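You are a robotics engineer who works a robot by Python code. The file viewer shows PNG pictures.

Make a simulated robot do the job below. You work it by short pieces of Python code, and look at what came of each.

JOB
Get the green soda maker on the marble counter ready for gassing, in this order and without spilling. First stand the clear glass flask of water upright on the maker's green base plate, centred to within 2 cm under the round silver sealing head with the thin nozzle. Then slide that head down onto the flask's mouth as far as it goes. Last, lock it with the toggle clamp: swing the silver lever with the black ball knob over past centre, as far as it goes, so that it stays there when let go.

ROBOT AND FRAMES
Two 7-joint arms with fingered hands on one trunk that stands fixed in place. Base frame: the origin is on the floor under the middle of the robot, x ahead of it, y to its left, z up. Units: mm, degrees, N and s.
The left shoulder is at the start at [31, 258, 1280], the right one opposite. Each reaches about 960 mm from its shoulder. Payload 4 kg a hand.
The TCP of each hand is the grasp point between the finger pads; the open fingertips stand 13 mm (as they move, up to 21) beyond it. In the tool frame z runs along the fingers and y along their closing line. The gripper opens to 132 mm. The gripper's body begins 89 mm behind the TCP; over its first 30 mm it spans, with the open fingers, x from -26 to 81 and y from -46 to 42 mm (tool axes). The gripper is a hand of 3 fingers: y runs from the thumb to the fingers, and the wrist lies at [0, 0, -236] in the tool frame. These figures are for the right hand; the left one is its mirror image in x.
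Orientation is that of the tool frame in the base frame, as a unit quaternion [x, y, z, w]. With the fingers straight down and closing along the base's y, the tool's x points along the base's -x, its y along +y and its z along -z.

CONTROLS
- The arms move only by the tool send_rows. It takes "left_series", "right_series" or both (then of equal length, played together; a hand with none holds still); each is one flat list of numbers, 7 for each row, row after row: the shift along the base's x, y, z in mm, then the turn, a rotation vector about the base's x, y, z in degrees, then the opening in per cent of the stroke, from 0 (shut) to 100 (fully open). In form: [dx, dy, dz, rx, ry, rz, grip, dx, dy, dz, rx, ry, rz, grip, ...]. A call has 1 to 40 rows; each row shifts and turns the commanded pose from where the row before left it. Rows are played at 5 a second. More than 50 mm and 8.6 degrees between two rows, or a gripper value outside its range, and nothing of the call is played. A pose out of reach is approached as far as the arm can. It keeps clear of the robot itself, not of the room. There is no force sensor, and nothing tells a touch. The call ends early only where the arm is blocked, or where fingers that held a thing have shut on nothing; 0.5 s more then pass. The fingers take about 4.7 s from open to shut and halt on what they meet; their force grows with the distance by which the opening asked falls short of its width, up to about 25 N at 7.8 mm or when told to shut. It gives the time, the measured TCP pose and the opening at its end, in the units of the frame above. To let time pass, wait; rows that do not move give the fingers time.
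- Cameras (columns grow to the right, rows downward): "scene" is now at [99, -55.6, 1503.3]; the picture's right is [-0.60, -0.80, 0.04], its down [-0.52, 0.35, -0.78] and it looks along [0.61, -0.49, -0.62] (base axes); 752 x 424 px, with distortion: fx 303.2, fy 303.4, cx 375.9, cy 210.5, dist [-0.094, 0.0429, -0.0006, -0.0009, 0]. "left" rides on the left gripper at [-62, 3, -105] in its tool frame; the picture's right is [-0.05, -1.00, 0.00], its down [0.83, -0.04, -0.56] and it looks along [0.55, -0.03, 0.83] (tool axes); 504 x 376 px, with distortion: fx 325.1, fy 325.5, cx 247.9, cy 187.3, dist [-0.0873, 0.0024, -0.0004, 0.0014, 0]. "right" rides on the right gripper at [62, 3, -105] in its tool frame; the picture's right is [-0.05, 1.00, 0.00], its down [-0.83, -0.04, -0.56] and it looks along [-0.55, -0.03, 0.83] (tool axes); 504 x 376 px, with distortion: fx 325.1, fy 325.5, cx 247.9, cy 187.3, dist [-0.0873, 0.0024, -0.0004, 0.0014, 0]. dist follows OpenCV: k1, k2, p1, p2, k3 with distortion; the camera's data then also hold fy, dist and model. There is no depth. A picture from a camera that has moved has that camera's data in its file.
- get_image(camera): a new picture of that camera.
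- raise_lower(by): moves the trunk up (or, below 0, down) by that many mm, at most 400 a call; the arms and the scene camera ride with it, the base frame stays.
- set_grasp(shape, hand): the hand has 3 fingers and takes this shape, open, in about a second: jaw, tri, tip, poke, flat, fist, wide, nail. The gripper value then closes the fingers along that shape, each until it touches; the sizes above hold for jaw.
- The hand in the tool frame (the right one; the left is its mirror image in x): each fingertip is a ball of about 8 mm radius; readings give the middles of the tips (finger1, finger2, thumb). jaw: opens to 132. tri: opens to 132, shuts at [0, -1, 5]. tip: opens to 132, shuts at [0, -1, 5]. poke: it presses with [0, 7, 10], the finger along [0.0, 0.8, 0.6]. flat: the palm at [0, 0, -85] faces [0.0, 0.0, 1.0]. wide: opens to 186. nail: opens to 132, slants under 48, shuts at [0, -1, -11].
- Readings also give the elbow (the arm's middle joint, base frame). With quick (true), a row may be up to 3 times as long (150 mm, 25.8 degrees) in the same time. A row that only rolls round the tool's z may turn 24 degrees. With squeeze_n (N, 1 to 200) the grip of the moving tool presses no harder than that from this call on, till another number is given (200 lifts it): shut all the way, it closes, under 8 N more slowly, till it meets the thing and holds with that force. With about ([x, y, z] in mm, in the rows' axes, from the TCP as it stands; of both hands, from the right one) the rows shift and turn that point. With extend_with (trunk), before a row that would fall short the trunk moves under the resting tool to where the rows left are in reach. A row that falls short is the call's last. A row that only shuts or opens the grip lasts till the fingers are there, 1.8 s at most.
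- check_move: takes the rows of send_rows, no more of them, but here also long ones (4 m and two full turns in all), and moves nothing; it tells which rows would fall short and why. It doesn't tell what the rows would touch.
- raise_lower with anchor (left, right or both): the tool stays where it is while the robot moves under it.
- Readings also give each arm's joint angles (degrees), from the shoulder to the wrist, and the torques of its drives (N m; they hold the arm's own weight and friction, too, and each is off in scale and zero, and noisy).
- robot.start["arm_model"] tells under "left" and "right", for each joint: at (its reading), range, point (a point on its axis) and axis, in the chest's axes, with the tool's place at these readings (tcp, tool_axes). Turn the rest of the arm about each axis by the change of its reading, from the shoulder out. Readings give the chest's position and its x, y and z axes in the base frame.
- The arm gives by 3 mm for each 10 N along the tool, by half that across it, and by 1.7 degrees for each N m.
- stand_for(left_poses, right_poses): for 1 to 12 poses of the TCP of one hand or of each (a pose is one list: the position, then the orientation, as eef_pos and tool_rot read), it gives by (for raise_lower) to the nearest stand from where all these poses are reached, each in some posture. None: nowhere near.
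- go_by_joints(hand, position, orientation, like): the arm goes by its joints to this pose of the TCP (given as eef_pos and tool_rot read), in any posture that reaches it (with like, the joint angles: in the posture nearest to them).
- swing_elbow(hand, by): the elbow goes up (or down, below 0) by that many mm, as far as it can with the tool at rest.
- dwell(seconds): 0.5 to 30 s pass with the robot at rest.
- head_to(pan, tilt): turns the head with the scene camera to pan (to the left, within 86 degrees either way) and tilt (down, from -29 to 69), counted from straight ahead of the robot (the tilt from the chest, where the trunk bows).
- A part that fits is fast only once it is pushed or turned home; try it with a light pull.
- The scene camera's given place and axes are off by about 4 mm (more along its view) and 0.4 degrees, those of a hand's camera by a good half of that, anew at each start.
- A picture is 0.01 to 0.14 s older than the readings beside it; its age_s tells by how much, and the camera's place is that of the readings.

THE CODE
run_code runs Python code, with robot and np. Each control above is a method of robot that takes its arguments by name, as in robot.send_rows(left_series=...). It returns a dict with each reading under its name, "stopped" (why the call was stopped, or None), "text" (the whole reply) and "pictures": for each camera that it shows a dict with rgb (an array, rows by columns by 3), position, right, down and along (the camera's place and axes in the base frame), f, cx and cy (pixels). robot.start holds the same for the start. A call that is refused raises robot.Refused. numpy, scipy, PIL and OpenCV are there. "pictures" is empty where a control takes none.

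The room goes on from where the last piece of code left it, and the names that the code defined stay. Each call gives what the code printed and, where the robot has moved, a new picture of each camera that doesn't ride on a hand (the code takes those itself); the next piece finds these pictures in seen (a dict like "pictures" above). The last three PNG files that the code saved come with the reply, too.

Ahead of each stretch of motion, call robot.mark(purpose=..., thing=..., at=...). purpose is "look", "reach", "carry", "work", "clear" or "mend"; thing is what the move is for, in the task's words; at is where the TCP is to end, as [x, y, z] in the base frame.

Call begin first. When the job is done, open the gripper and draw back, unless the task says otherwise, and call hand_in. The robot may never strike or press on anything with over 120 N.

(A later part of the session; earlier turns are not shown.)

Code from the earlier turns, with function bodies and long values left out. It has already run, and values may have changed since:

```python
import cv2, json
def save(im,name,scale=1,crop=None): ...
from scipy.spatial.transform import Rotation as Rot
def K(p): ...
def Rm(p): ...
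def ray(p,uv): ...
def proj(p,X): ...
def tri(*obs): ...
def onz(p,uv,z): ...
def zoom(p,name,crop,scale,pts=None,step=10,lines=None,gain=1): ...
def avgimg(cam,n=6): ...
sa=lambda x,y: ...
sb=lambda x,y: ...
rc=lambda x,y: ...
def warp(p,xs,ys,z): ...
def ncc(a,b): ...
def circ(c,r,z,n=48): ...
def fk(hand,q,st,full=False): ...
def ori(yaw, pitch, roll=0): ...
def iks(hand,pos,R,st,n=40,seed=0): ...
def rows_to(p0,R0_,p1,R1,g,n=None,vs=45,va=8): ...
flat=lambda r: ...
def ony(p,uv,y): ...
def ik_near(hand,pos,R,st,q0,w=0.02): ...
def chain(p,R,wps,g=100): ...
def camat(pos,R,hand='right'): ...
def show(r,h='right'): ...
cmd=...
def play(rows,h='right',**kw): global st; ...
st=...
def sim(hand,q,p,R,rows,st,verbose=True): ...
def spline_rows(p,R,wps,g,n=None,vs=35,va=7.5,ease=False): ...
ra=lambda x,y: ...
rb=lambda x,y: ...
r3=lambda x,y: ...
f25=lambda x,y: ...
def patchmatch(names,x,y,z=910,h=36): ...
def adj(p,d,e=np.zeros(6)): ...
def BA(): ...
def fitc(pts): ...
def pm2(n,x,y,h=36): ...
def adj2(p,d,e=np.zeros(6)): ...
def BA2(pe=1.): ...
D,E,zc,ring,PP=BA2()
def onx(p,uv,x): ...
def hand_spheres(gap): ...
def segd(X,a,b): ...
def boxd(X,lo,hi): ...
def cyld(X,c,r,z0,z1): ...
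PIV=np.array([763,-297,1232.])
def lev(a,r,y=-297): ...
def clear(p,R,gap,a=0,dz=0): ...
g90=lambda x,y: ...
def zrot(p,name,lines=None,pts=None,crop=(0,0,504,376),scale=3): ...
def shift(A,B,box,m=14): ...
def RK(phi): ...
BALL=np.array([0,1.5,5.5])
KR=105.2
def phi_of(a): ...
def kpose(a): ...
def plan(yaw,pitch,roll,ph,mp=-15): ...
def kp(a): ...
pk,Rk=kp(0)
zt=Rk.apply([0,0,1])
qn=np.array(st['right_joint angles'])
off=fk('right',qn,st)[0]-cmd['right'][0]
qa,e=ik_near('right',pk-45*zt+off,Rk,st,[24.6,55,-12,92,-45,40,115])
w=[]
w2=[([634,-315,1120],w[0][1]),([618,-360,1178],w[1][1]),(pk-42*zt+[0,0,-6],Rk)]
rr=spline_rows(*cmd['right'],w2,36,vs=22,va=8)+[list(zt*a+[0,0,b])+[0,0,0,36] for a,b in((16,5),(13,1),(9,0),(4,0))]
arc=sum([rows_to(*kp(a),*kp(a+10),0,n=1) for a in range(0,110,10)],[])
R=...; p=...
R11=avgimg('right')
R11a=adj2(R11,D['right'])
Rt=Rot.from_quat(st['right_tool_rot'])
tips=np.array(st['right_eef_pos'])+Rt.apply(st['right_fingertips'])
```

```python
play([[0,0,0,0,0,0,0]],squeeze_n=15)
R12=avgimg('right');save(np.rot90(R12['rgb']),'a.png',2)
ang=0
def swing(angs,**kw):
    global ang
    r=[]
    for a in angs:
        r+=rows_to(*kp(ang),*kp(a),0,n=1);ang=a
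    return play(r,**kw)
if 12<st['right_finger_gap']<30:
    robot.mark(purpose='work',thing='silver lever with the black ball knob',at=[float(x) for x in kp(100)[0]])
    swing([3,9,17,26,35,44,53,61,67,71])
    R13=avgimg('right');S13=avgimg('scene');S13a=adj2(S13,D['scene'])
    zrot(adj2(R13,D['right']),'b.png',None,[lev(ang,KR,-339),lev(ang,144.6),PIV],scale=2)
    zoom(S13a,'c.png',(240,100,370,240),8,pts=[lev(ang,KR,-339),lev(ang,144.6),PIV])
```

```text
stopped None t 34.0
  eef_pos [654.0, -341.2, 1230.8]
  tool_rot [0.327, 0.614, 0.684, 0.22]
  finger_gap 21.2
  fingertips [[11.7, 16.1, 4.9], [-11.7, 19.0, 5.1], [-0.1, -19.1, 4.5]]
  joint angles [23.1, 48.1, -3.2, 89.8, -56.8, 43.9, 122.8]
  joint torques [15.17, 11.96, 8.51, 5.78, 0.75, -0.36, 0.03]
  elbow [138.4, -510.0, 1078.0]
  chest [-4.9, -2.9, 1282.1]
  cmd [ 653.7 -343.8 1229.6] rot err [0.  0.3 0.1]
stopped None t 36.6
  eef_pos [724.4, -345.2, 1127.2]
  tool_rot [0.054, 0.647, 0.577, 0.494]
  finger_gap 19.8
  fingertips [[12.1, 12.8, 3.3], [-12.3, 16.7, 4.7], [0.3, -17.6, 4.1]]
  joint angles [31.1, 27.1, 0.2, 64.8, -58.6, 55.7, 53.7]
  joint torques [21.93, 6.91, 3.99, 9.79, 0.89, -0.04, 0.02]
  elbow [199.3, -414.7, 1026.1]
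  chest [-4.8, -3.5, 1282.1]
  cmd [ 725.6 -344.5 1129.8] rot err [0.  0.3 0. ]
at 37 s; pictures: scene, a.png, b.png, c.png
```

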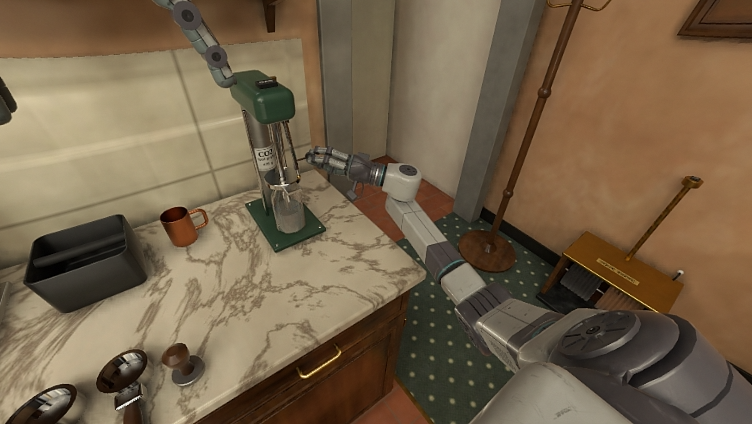

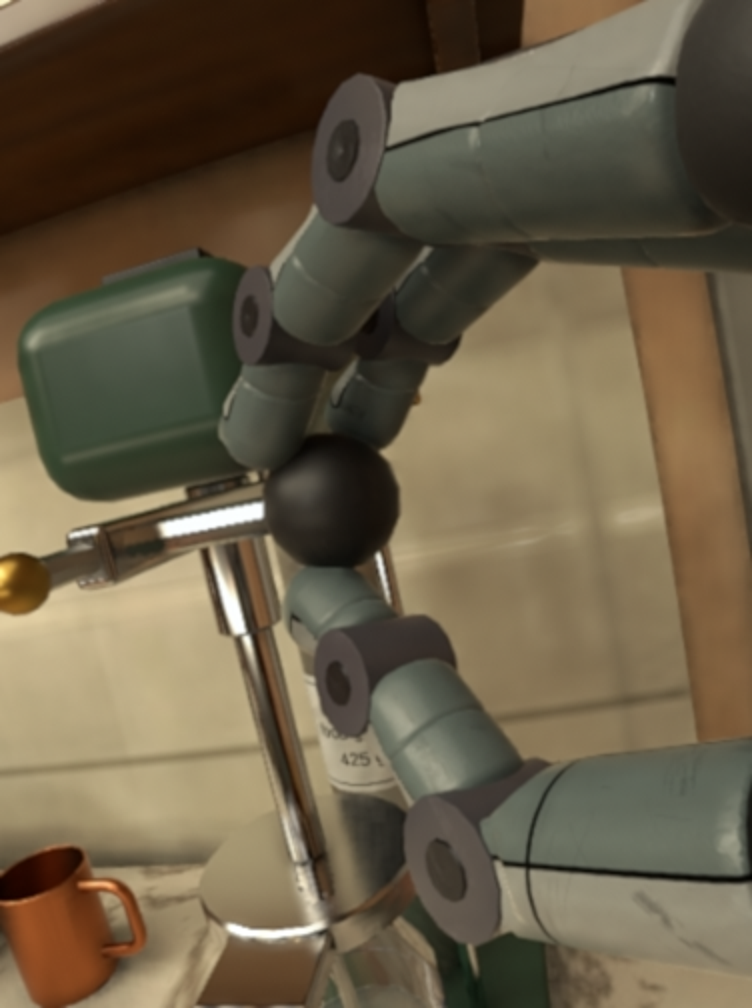

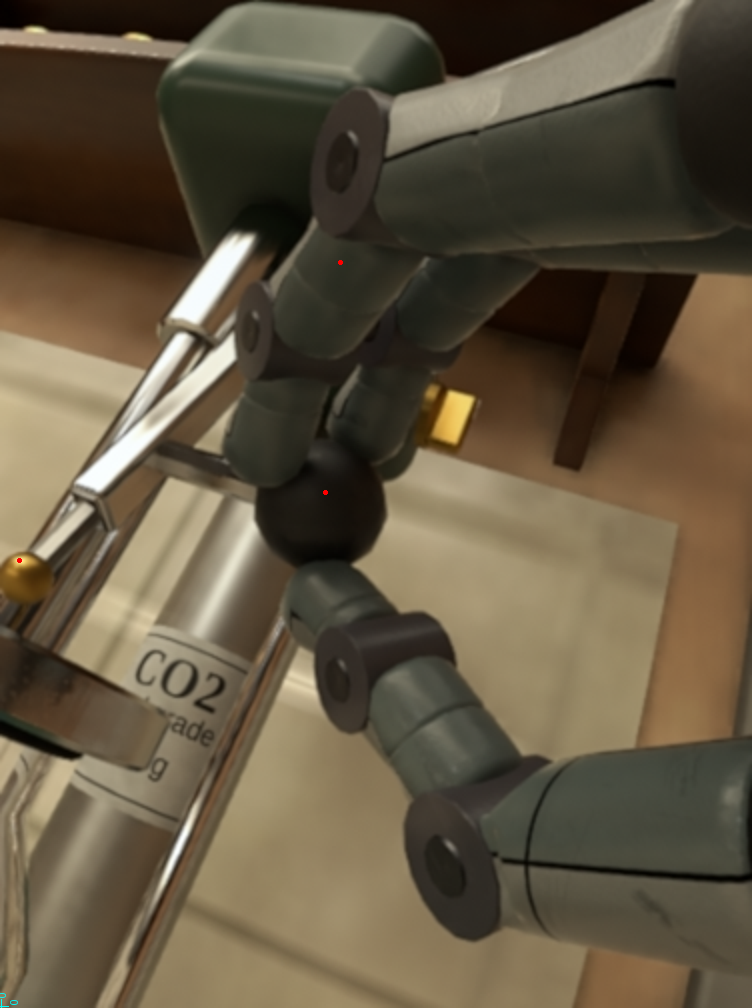

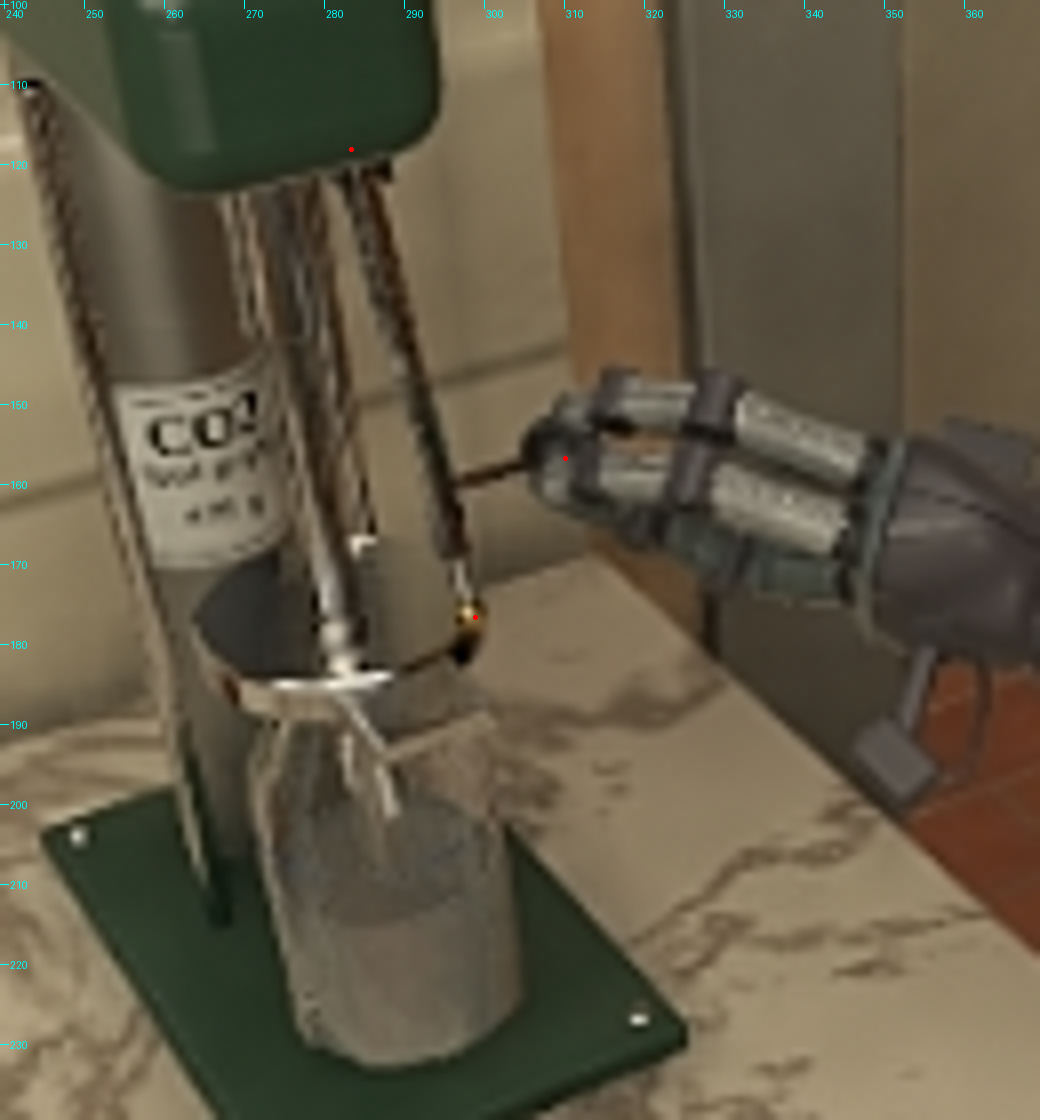

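```python
g2=lambda x,y,s=2:(503-(y/s-.5),x/s-.5)
R13a=adj2(R13,D['right'])
def polar(X): return round(float(np.degrees(np.arctan2(PIV[2]-X[2],PIV[0]-X[0]))),1),round(float(np.hypot(PIV[2]-X[2],PIV[0]-X[0])),1)
X=ony(R13a,g2(25,577),-297);print(X,polar(X));X=ony(R13a,g2(321,503),-339);print(X,polar(X));X=ony(S13a,(240+469/8-.5,100+616/8-.5),-297);print(X,polar(X))
swing([74,78,82,86,90,94,97],squeeze_n=20)
def look(n):
    A=avgimg('right');B=avgimg('scene');Aa=adj2(A,D['right']);Ba=adj2(B,D['scene'])
    zrot(Aa,'b.png',None,[lev(ang,KR,-339)]+[lev(a,142) for a in(85,90,95,100,105,110)],scale=2)
    zoom(Ba,'c.png',(250,110,340,210),11,pts=[lev(a,142) for a in(80,90,100,110)])
    return Aa,Ba
R14a,S14a=look(14)
```

```text
[ 719.7 -297.  1093.6] (72.6, 145.0)
[ 728.9 -339.  1130.1] (71.5, 107.4)
[ 720.8 -297.  1093.1] (73.1, 145.2)
stopped None t 38.5
  eef_pos [763.5, -346.4, 1121.4]
  tool_rot [-0.047, 0.628, 0.514, 0.582]
  finger_gap 21.9
  fingertips [[11.6, 15.1, 3.7], [-11.7, 17.1, 3.3], [0.1, -15.0, 1.6]]
  joint angles [41.5, 22.7, -0.4, 47.9, -57.5, 61.5, 28.4]
  joint torques [31.7, 3.57, 2.02, 10.68, 0.56, -3.39, 0.04]
  elbow [247.9, -389.1, 1053.5]
  chest [-8.9, -3.0, 1282.5]
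  cmd [ 773.  -344.7 1124.9] rot err [ 0.2 -0.1  0.6]
at 38 s; pictures: scene, b.png, c.png
```

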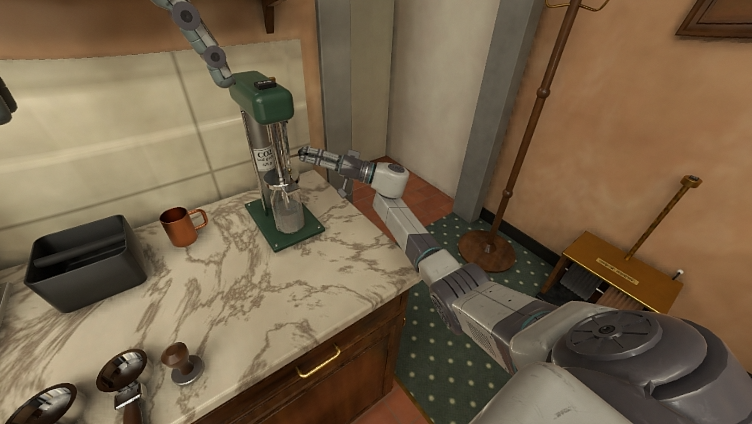

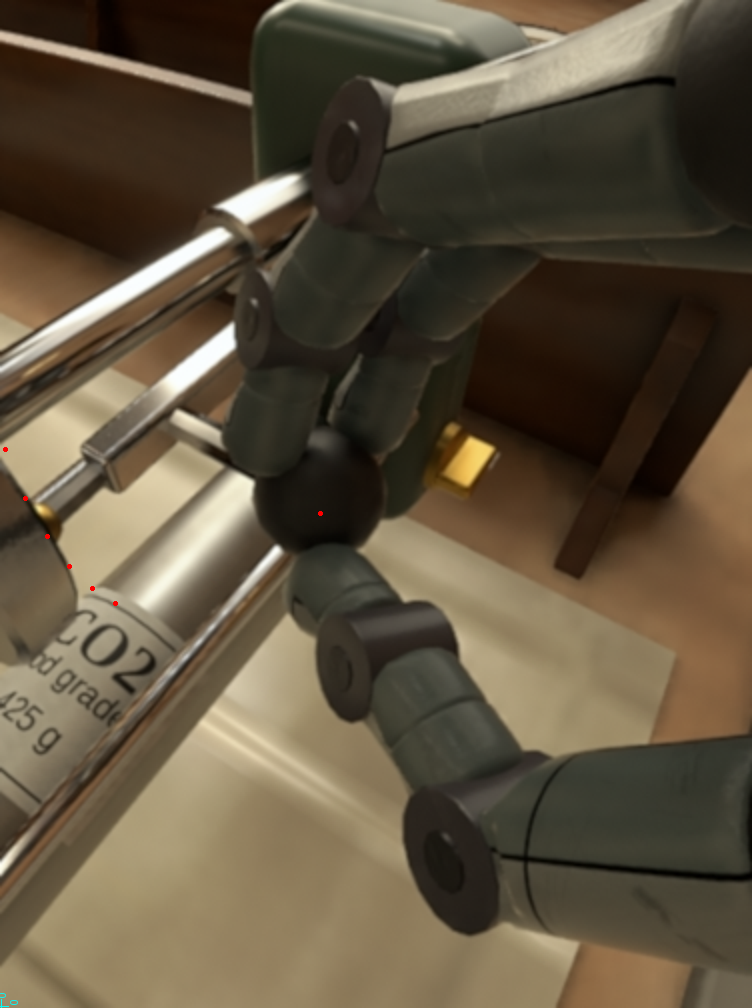

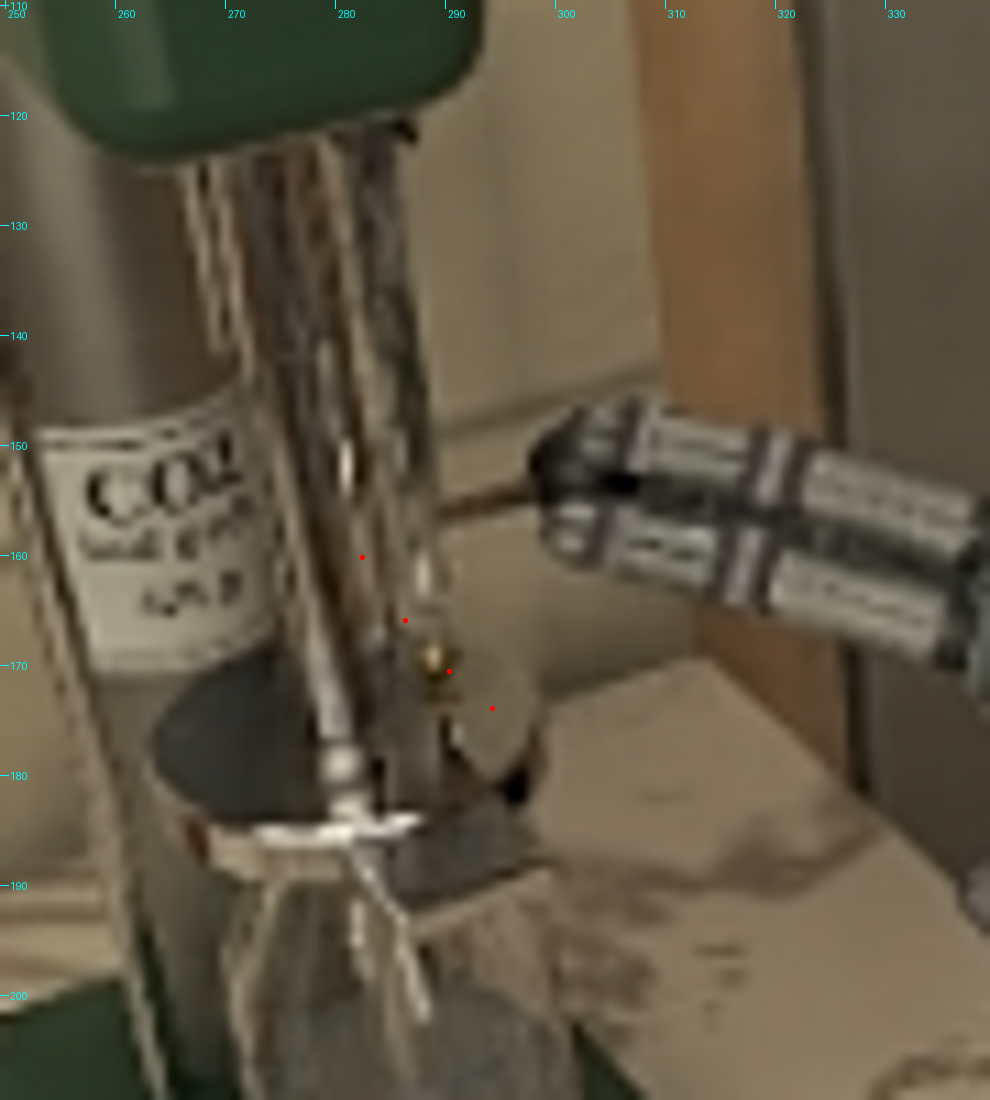

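```python
def jac(q):
    q=np.array(q,float);return np.array([(fk('right',q+np.eye(7)[i]*.1,st)[0]-fk('right',q,st)[0])/np.radians(.1)/1000 for i in range(7)])
with np.printoptions(precision=3): print(jac(st['right_joint angles']))
def levang(Aa,uv): X=ony(Aa,uv,-301);return X,polar(X)
print(levang(R13a,g2(101,495)),levang(R14a,g2(107,459)))
swing([98,99],squeeze_n=25)
R15a,S15a=look(15)
print('bar',shift(R14a,R15a,(35,210,70,250)),'label',shift(R14a,R15a,(25,310,85,370)))
```

```text
[[ 0.156 -0.001  0.734]
 [-0.053 -0.576  0.067]
 [-0.002 -0.444  0.234]
 [-0.079  0.175  0.466]
 [-0.024 -0.113  0.184]
 [-0.172  0.158  0.035]
 [ 0.    -0.    -0.   ]]
(array([ 720.2, -301. , 1113.5]), (70.2, 126.0)) (array([ 764.2, -301. , 1106.7]), (90.5, 125.3))
stopped None t 39.3
  eef_pos [765.1, -347.2, 1120.3]
  tool_rot [-0.055, 0.628, 0.509, 0.587]
  finger_gap 22.2
  fingertips [[11.7, 16.3, 3.1], [-11.8, 19.0, 2.2], [0.3, -13.9, 1.7]]
  joint angles [42.3, 22.7, -0.6, 46.6, -57.5, 62.2, 26.7]
  joint torques [34.16, 1.74, 1.89, 10.94, 0.52, -4.91, -0.04]
  elbow [250.4, -388.8, 1054.4]
  chest [-10.1, -3.5, 1281.0]
  cmd [ 776.7 -344.7 1125.4] rot err [0.1 0.1 0.8]
bar (np.float64(-4.71), np.int64(0), np.float32(0.95)) label (np.float64(-1.73), np.int64(-2), np.float32(0.93))
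at 39 s; pictures: scene, b.png, c.png
```

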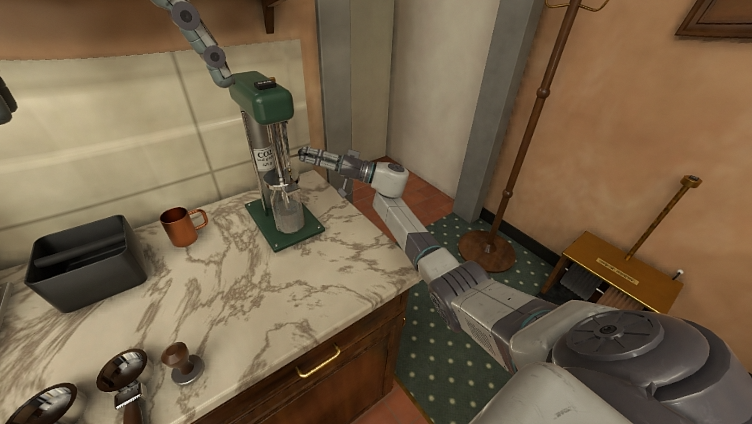

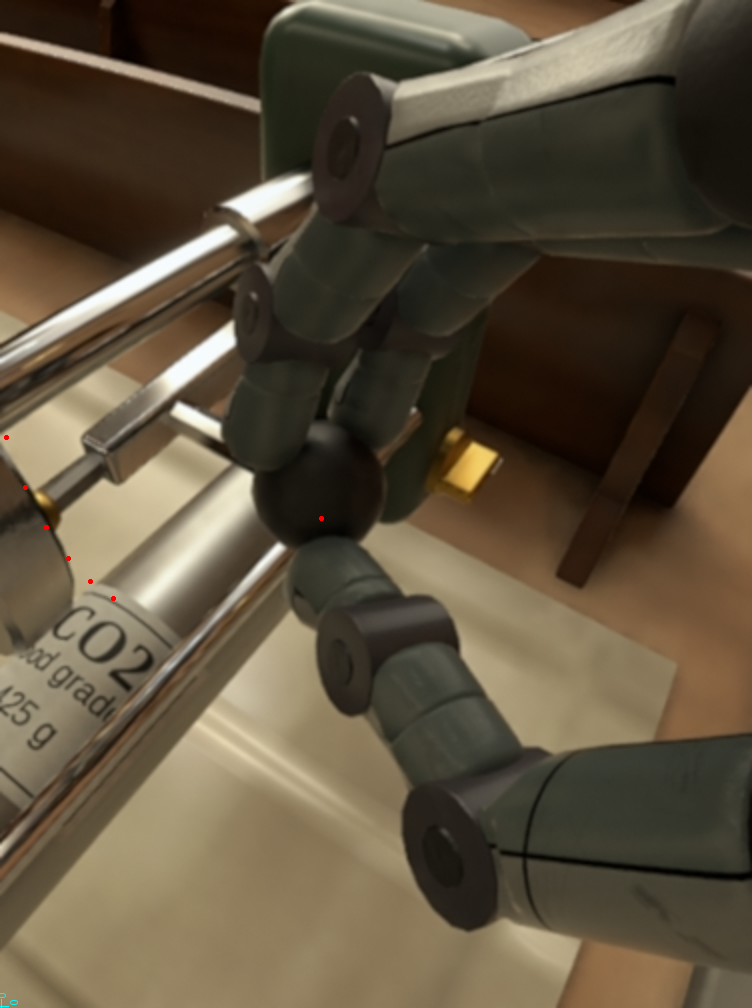

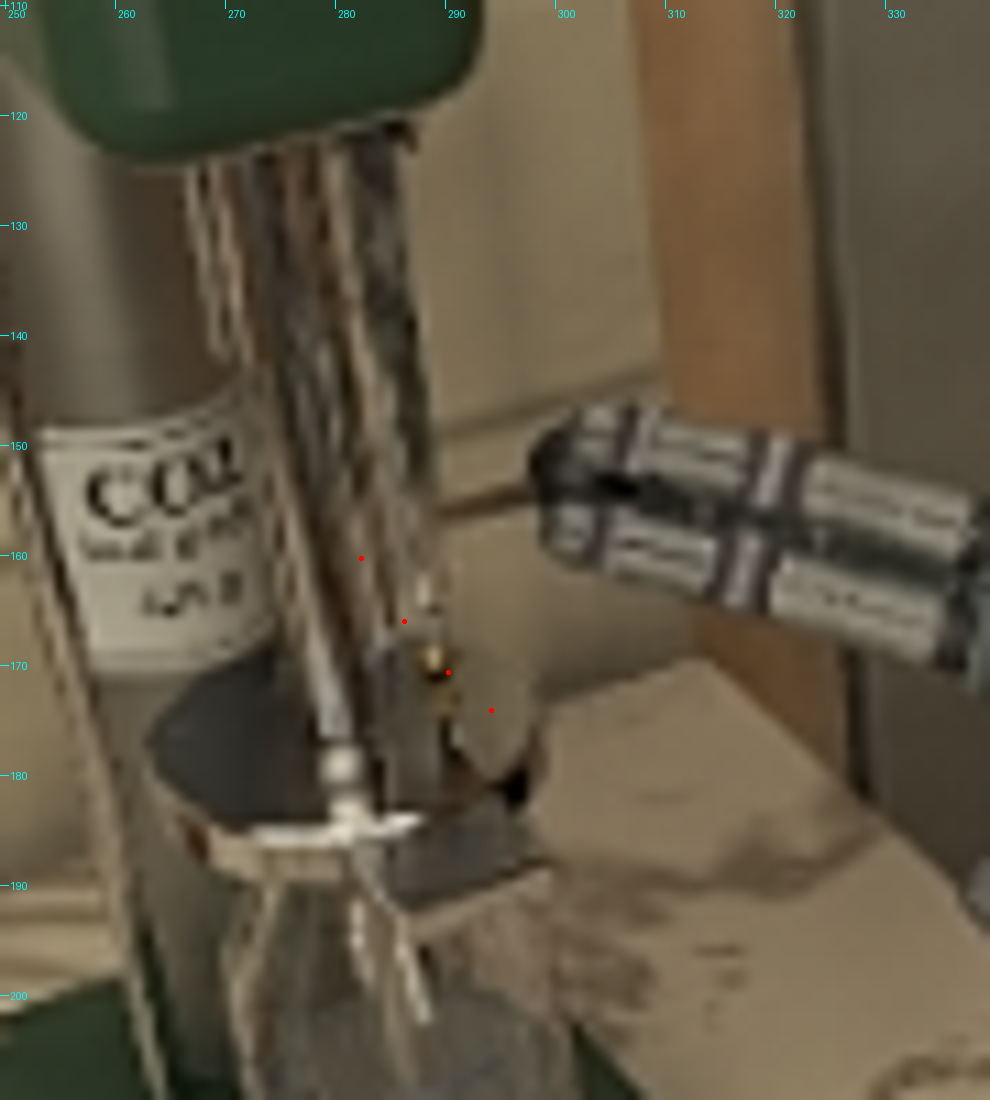

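```python
def ywarp(p,y,xr=(735,795),zr=(1075,1175),s=8):
    xs=np.arange(xr[0],xr[1],1/s);zs=np.arange(zr[1],zr[0],-1/s);X,Z=np.meshgrid(xs,zs)
    uv=proj(p,np.c_[X.ravel(),np.full(X.size,y),Z.ravel()]).reshape(X.shape+(2,)).astype(np.float32)
    a=cv2.remap(np.asarray(p['rgb']).astype(np.float32),uv[...,0],uv[...,1],cv2.INTER_CUBIC).clip(0,255)
    for x in range(743,795,10):a[::6,int((x-xr[0])*s)]=[0,255,255]
    return a
save(np.hstack([ywarp(R14a,-301),ywarp(R15a,-301)]),'a.png',1.3)
def sh2(A,B,box):
    x0,y0,x1,y1=box;a=A['rgb'].mean(2).astype(np.float32);b=B['rgb'].mean(2).astype(np.float32)
    w=np.array([[1,0,x0],[0,1,y0]],np.float32);_,w=cv2.findTransformECC(np.ascontiguousarray(a[y0:y1,x0:x1]),b,w,cv2.MOTION_TRANSLATION,(3,100,1e-6),None,1);return np.round(w[:,2]-[x0,y0],2).tolist()
print('stem',sh2(S14a,S15a,(289,151,298,160)),'gold',sh2(S14a,S15a,(286,166,293,175)),'label',sh2(S14a,S15a,(254,148,273,172)))
```

```text
stem [0.03, 0.06] gold [0.09, -0.02] label [0.05, 0.1]
at 39 s; pictures: a.png
```

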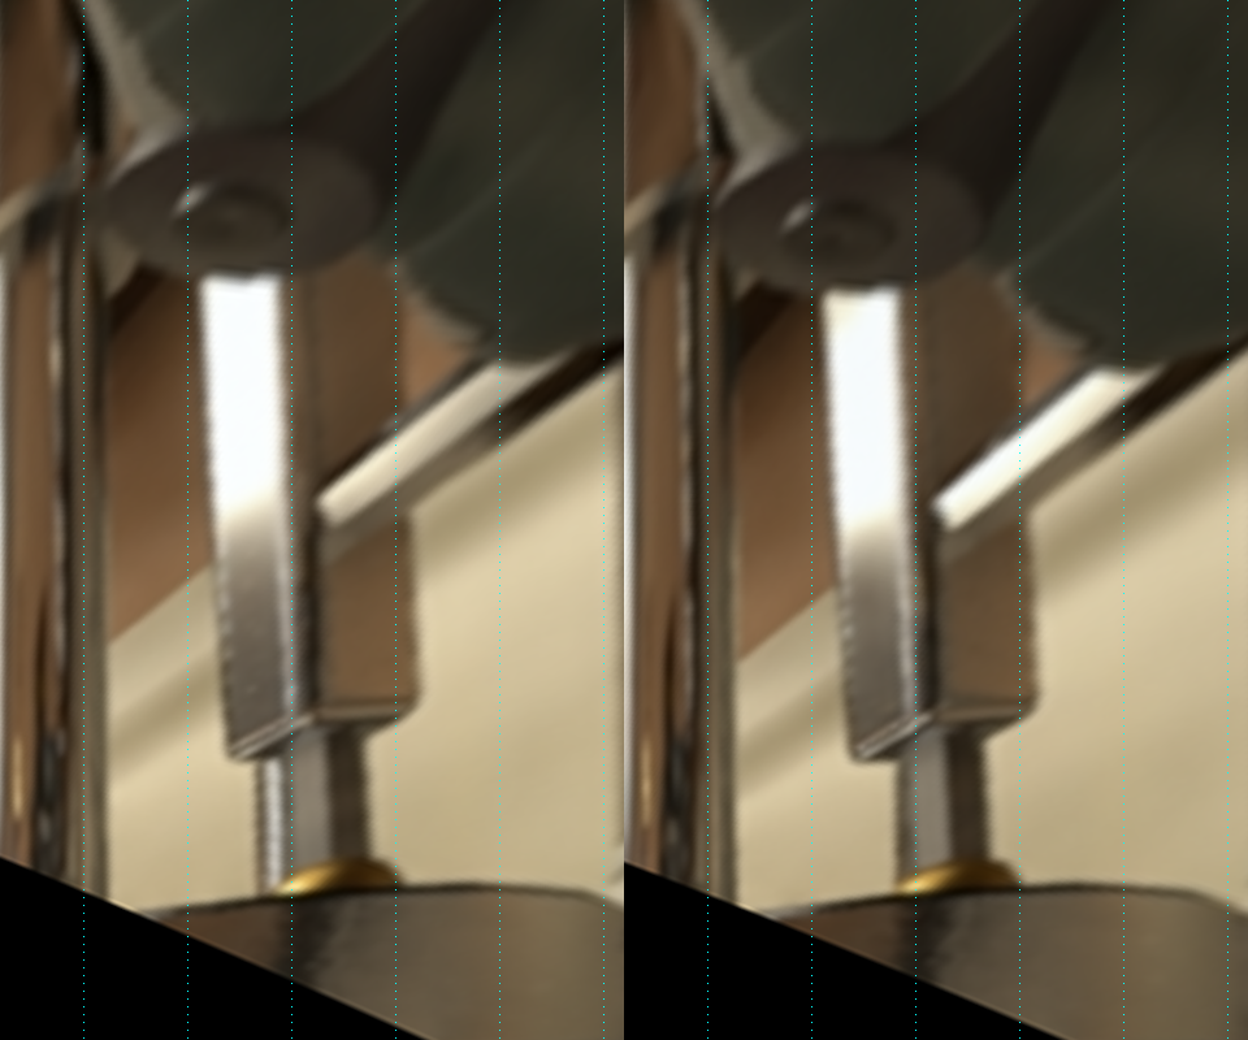

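```python
pe,Re=kp(93.5);zt=Re.apply([0,0,1]);bk=-zt.copy();bk[2]=-.1;bk/=np.linalg.norm(bk)
r=rows_to(*kp(ang),pe,Re,0,n=2)+[[0,0,0,0,0,0,38]]
r+=[list(bk*a)+[0,0,0,38] for a in(7,14,20)]
pm=pe+bk*41;Pend=np.array([650,-455,1140.])
r2=spline_rows(pm,Re,[((pm+Pend)/2+[0,0,-5],ori(47,-6,-112)),(Pend,ori(50,0,-92))],38,n=6)
for i,x in enumerate(r2):x[6]=38+4*(i+1)
r+=r2
p,R=cmd['right'];mn=99
for i,x in enumerate(r):
    p=p+x[:3];R=Rot.from_rotvec(np.radians(x[3:6]))*R
    if i>1: cl=clear(p,R,x[6]*1.32,93,-97);print(p,cl);mn=min(mn,min(cl.values()))
c_=robot.check_move(right_series=flat(r))['text'];print(c_)
if mn>=3 and 'every row' in c_:
    robot.mark(purpose='clear',thing='silver lever with the black ball knob',at=[float(x) for x in Pend])
    play(r)
    R16a=adj2(avgimg('right'),D['right']);S16a=adj2(avgimg('scene'),D['scene'])
    zrot(R16a,'b.png',None,[lev(93,106,-339),lev(93,143)],scale=3)
    zoom(S16a,'c.png',(230,60,350,260),7,pts=[lev(93,106,-339),lev(93,143)],lines=[circ([762,-269],40,1007)])
    print('stem',sh2(S15a,S16a,(289,151,297,160)),'gold',sh2(S15a,S16a,(286,166,293,175)),'label',sh2(S15a,S16a,(254,148,273,172)))
```

```text
[ 766.6 -344.7 1124.3] {'lever': 16, 'stem': 12, 'knob': 9, 'tab': 58, 'disc': 42, 'flask': 62, 'green': 78}
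[ 761.7 -349.6 1123.6] {'lever': 23, 'stem': 16, 'knob': 10, 'tab': 59, 'disc': 45, 'flask': 64, 'green': 81}
[ 751.8 -359.5 1122.2] {'lever': 37, 'stem': 27, 'knob': 16, 'tab': 62, 'disc': 49, 'flask': 70, 'green': 86}
[ 737.8 -373.6 1120.1] {'lever': 57, 'stem': 44, 'knob': 30, 'tab': 71, 'disc': 59, 'flask': 80, 'green': 95}
[ 728.1 -382.5 1120.3] {'lever': 71, 'stem': 58, 'knob': 41, 'tab': 82, 'disc': 71, 'flask': 87, 'green': 98}
[ 718.  -391.9 1120.8] {'lever': 85, 'stem': 73, 'knob': 53, 'tab': 94, 'disc': 79, 'flask': 94, 'green': 102}
[ 707.1 -402.  1122.2] {'lever': 100, 'stem': 88, 'knob': 66, 'tab': 108, 'disc': 90, 'flask': 103, 'green': 106}
[ 694.8 -413.4 1124.8] {'lever': 117, 'stem': 103, 'knob': 82, 'tab': 121, 'disc': 103, 'flask': 116, 'green': 110}
[ 680.9 -426.3 1128.9] {'lever': 135, 'stem': 120, 'knob': 99, 'tab': 131, 'disc': 119, 'flask': 131, 'green': 117}
[ 665.8 -440.4 1134.2] {'lever': 154, 'stem': 140, 'knob': 120, 'tab': 143, 'disc': 138, 'flask': 150, 'green': 127}
[ 650. -455. 1140.] {'lever': 174, 'stem': 162, 'knob': 142, 'tab': 159, 'disc': 159, 'flask': 171, 'green': 141}
every row is in reach
right fingertips at the last pose, as now bent (base frame): [[644.0, -442.0, 1156.0], [661.0, -458.0, 1160.0], [652.0, -452.0, 1126.0]]
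stopped None t 43.4
  eef_pos [651.0, -453.1, 1140.9]
  tool_rot [0.233, 0.67, 0.659, 0.252]
  finger_gap 84.3
  fingertips [[11.9, 51.0, 5.7], [-12.3, 50.8, 5.8], [0.0, -52.7, 4.7]]
  joint angles [26.2, 45.5, 0.8, 65.1, -51.3, 68.1, 93.3]
  joint torques [15.85, 14.02, 6.63, 6.72, 0.84, 0.03, -0.03]
  elbow [153.4, -499.8, 1073.5]
  chest [-6.0, -2.4, 1282.1]
  cmd [ 650. -455. 1140.] rot err [-0.1  0.4 -0.1]
stem [0.79, -0.42] gold [0.81, -0.18] label [0.7, -0.66]
at 43 s; pictures: scene, b.png, c.png
```

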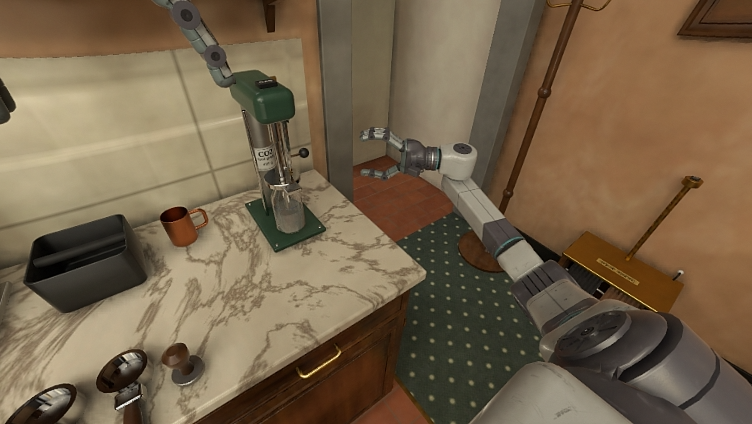

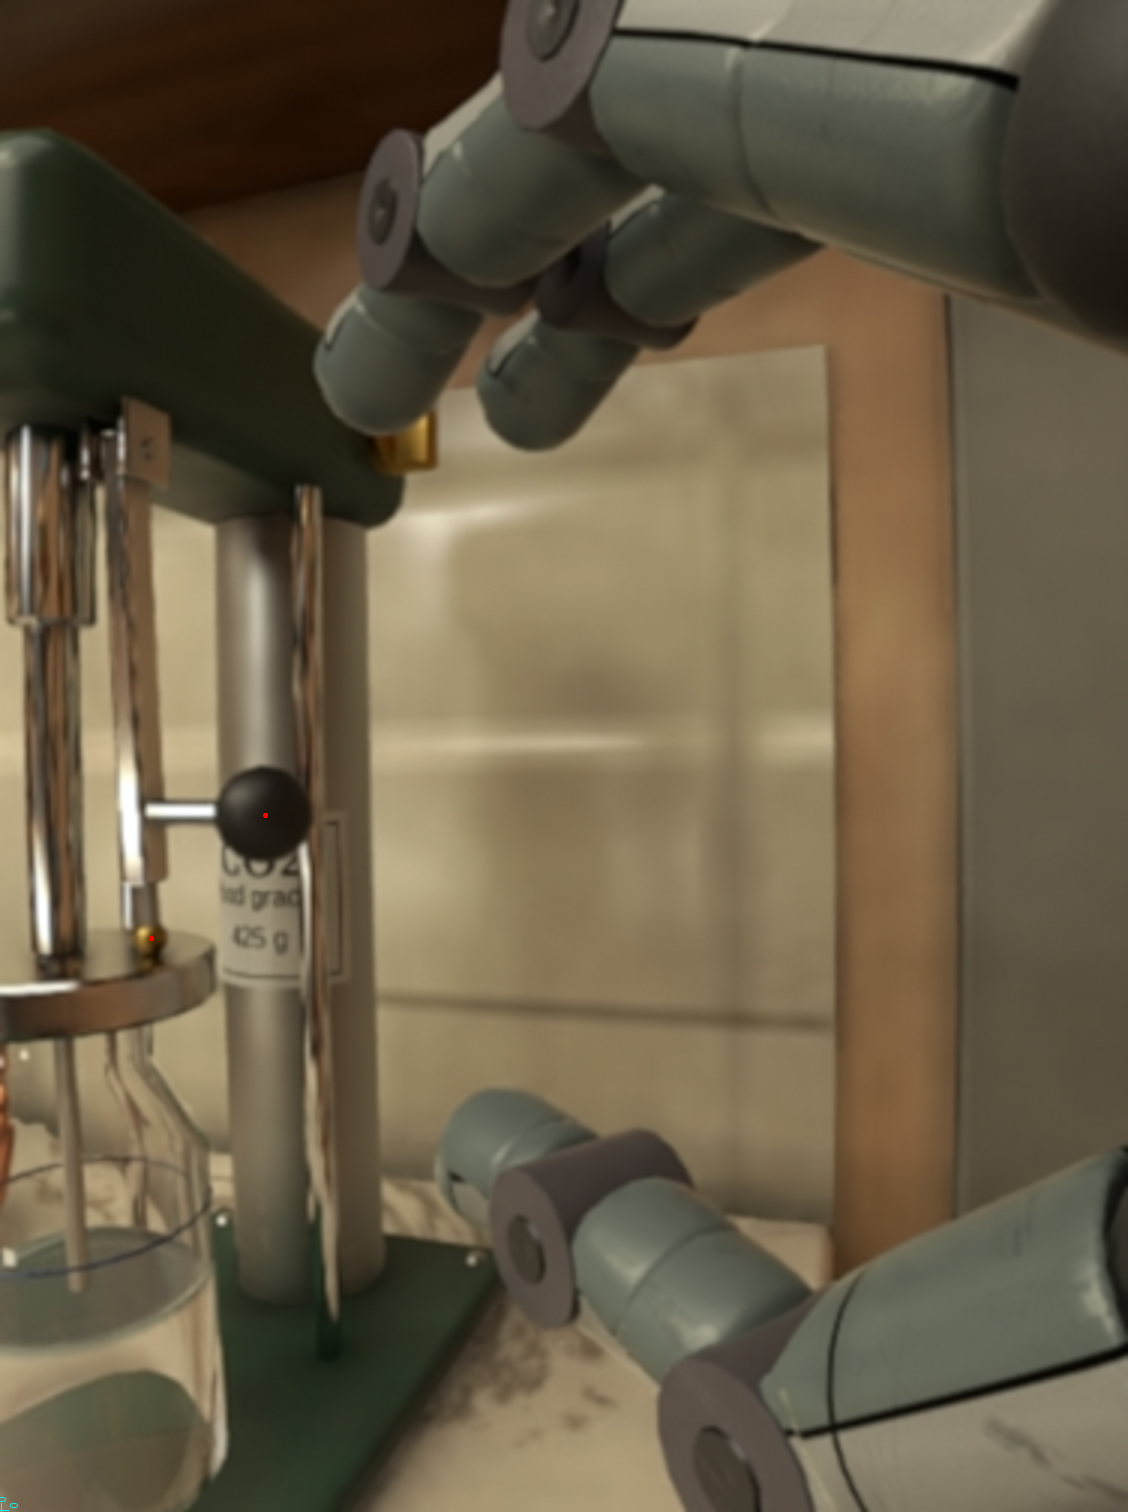

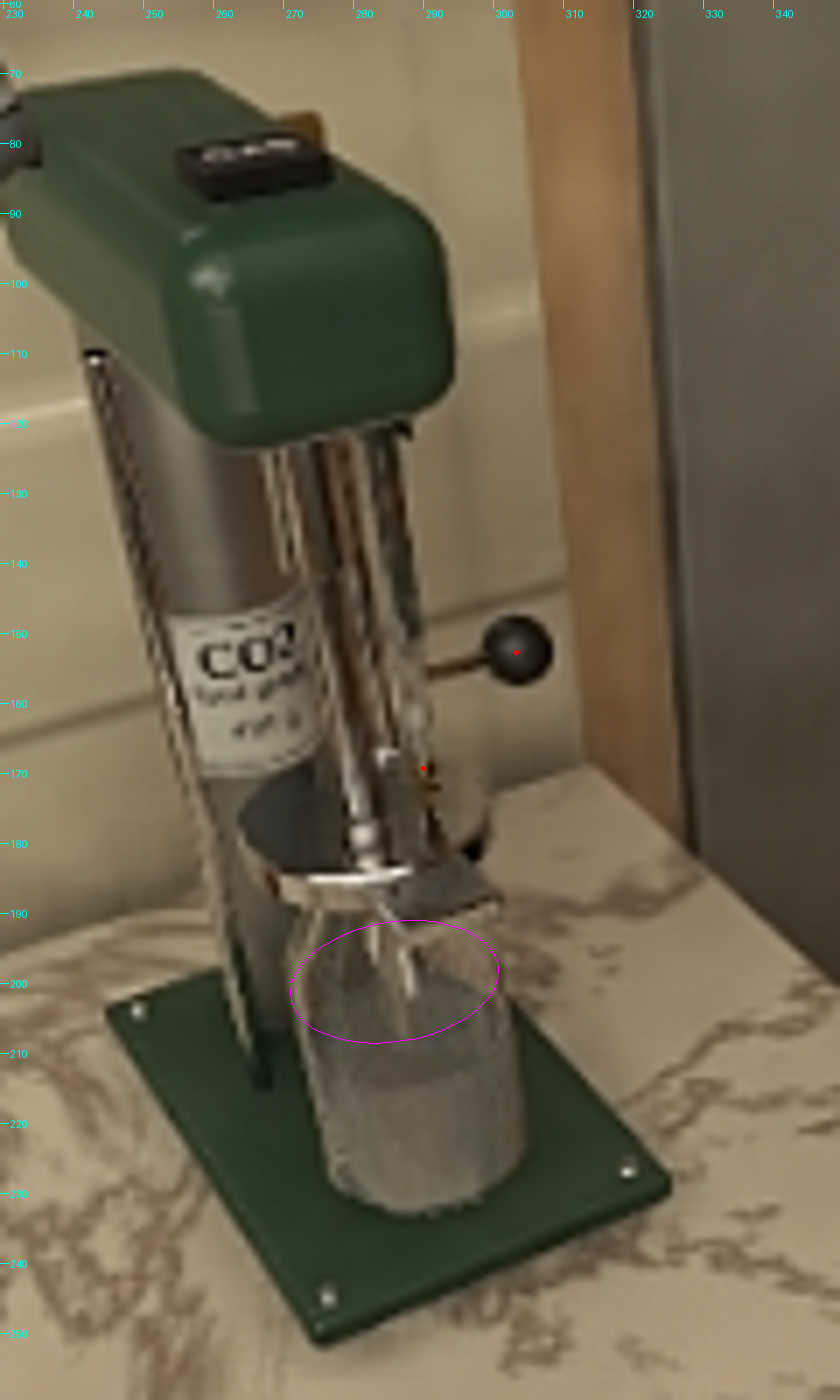

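```python
st=robot.dwell(seconds=2)
R17a=adj2(avgimg('right'),D['right']);S17a=adj2(avgimg('scene'),D['scene'])
u,v=np.round(proj(R16a,lev(93,106,-339))[0]).astype(int)
print('knob',sh2(R16a,R17a,(u-18,v-18,u+18,v+18)),'label',sh2(R16a,R17a,(u-55,v-12,u-20,v+12)))
X,e=tri((R17a,g2(263,813,3)),(S17a,(230+517/7-.5,60+650/7-.5)));print(X,e,polar(X))
print('pin',ony(R17a,g2(148,447,3),-306))
save(ywarp(R17a,-301,(700,820),(1060,1255),6),'a.png',1)
```

```text
knob [-0.13, 0.27] label [-0.33, 0.01]
[ 767.6 -338.3 1127.3] [0.4, 0.4] (92.5, 104.8)
pin [ 760.4 -306.  1230.7]
at 45 s; pictures: scene, a.png
```

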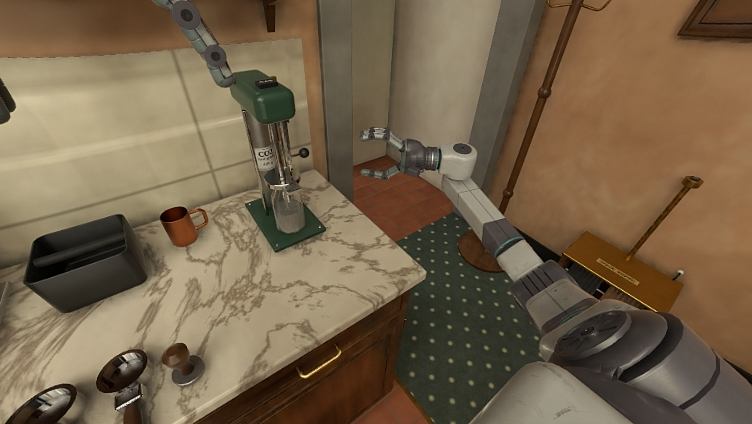

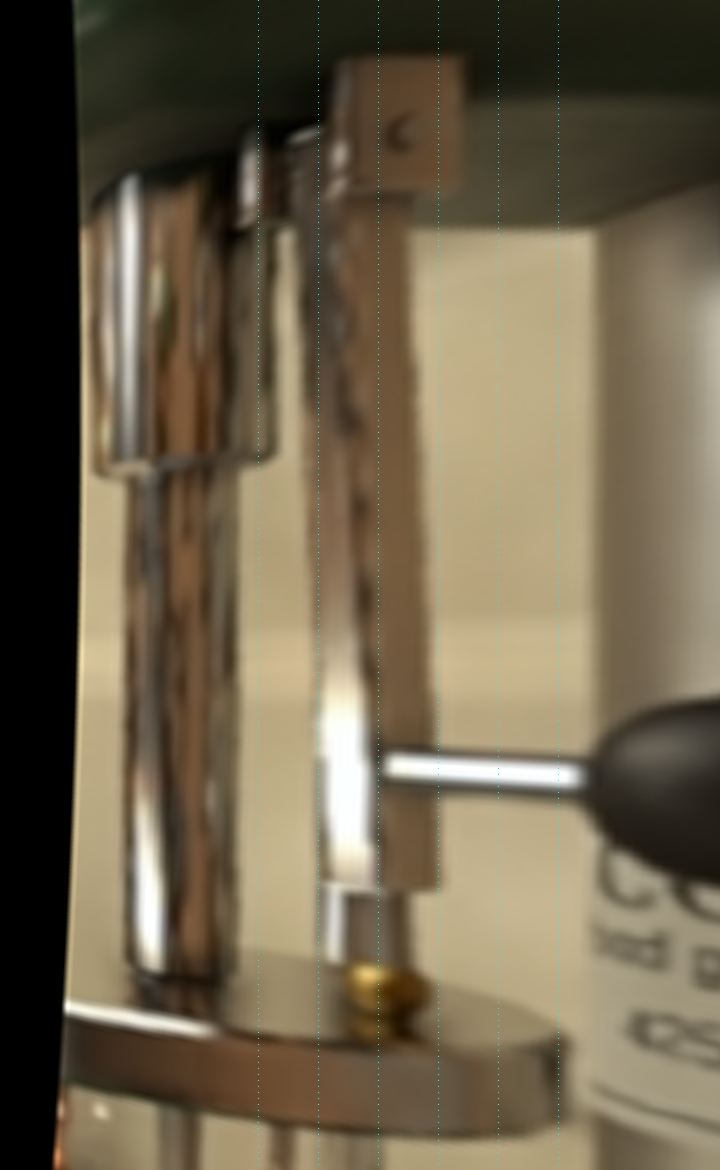

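Request:
hand_in()

```text
Handed in.
```

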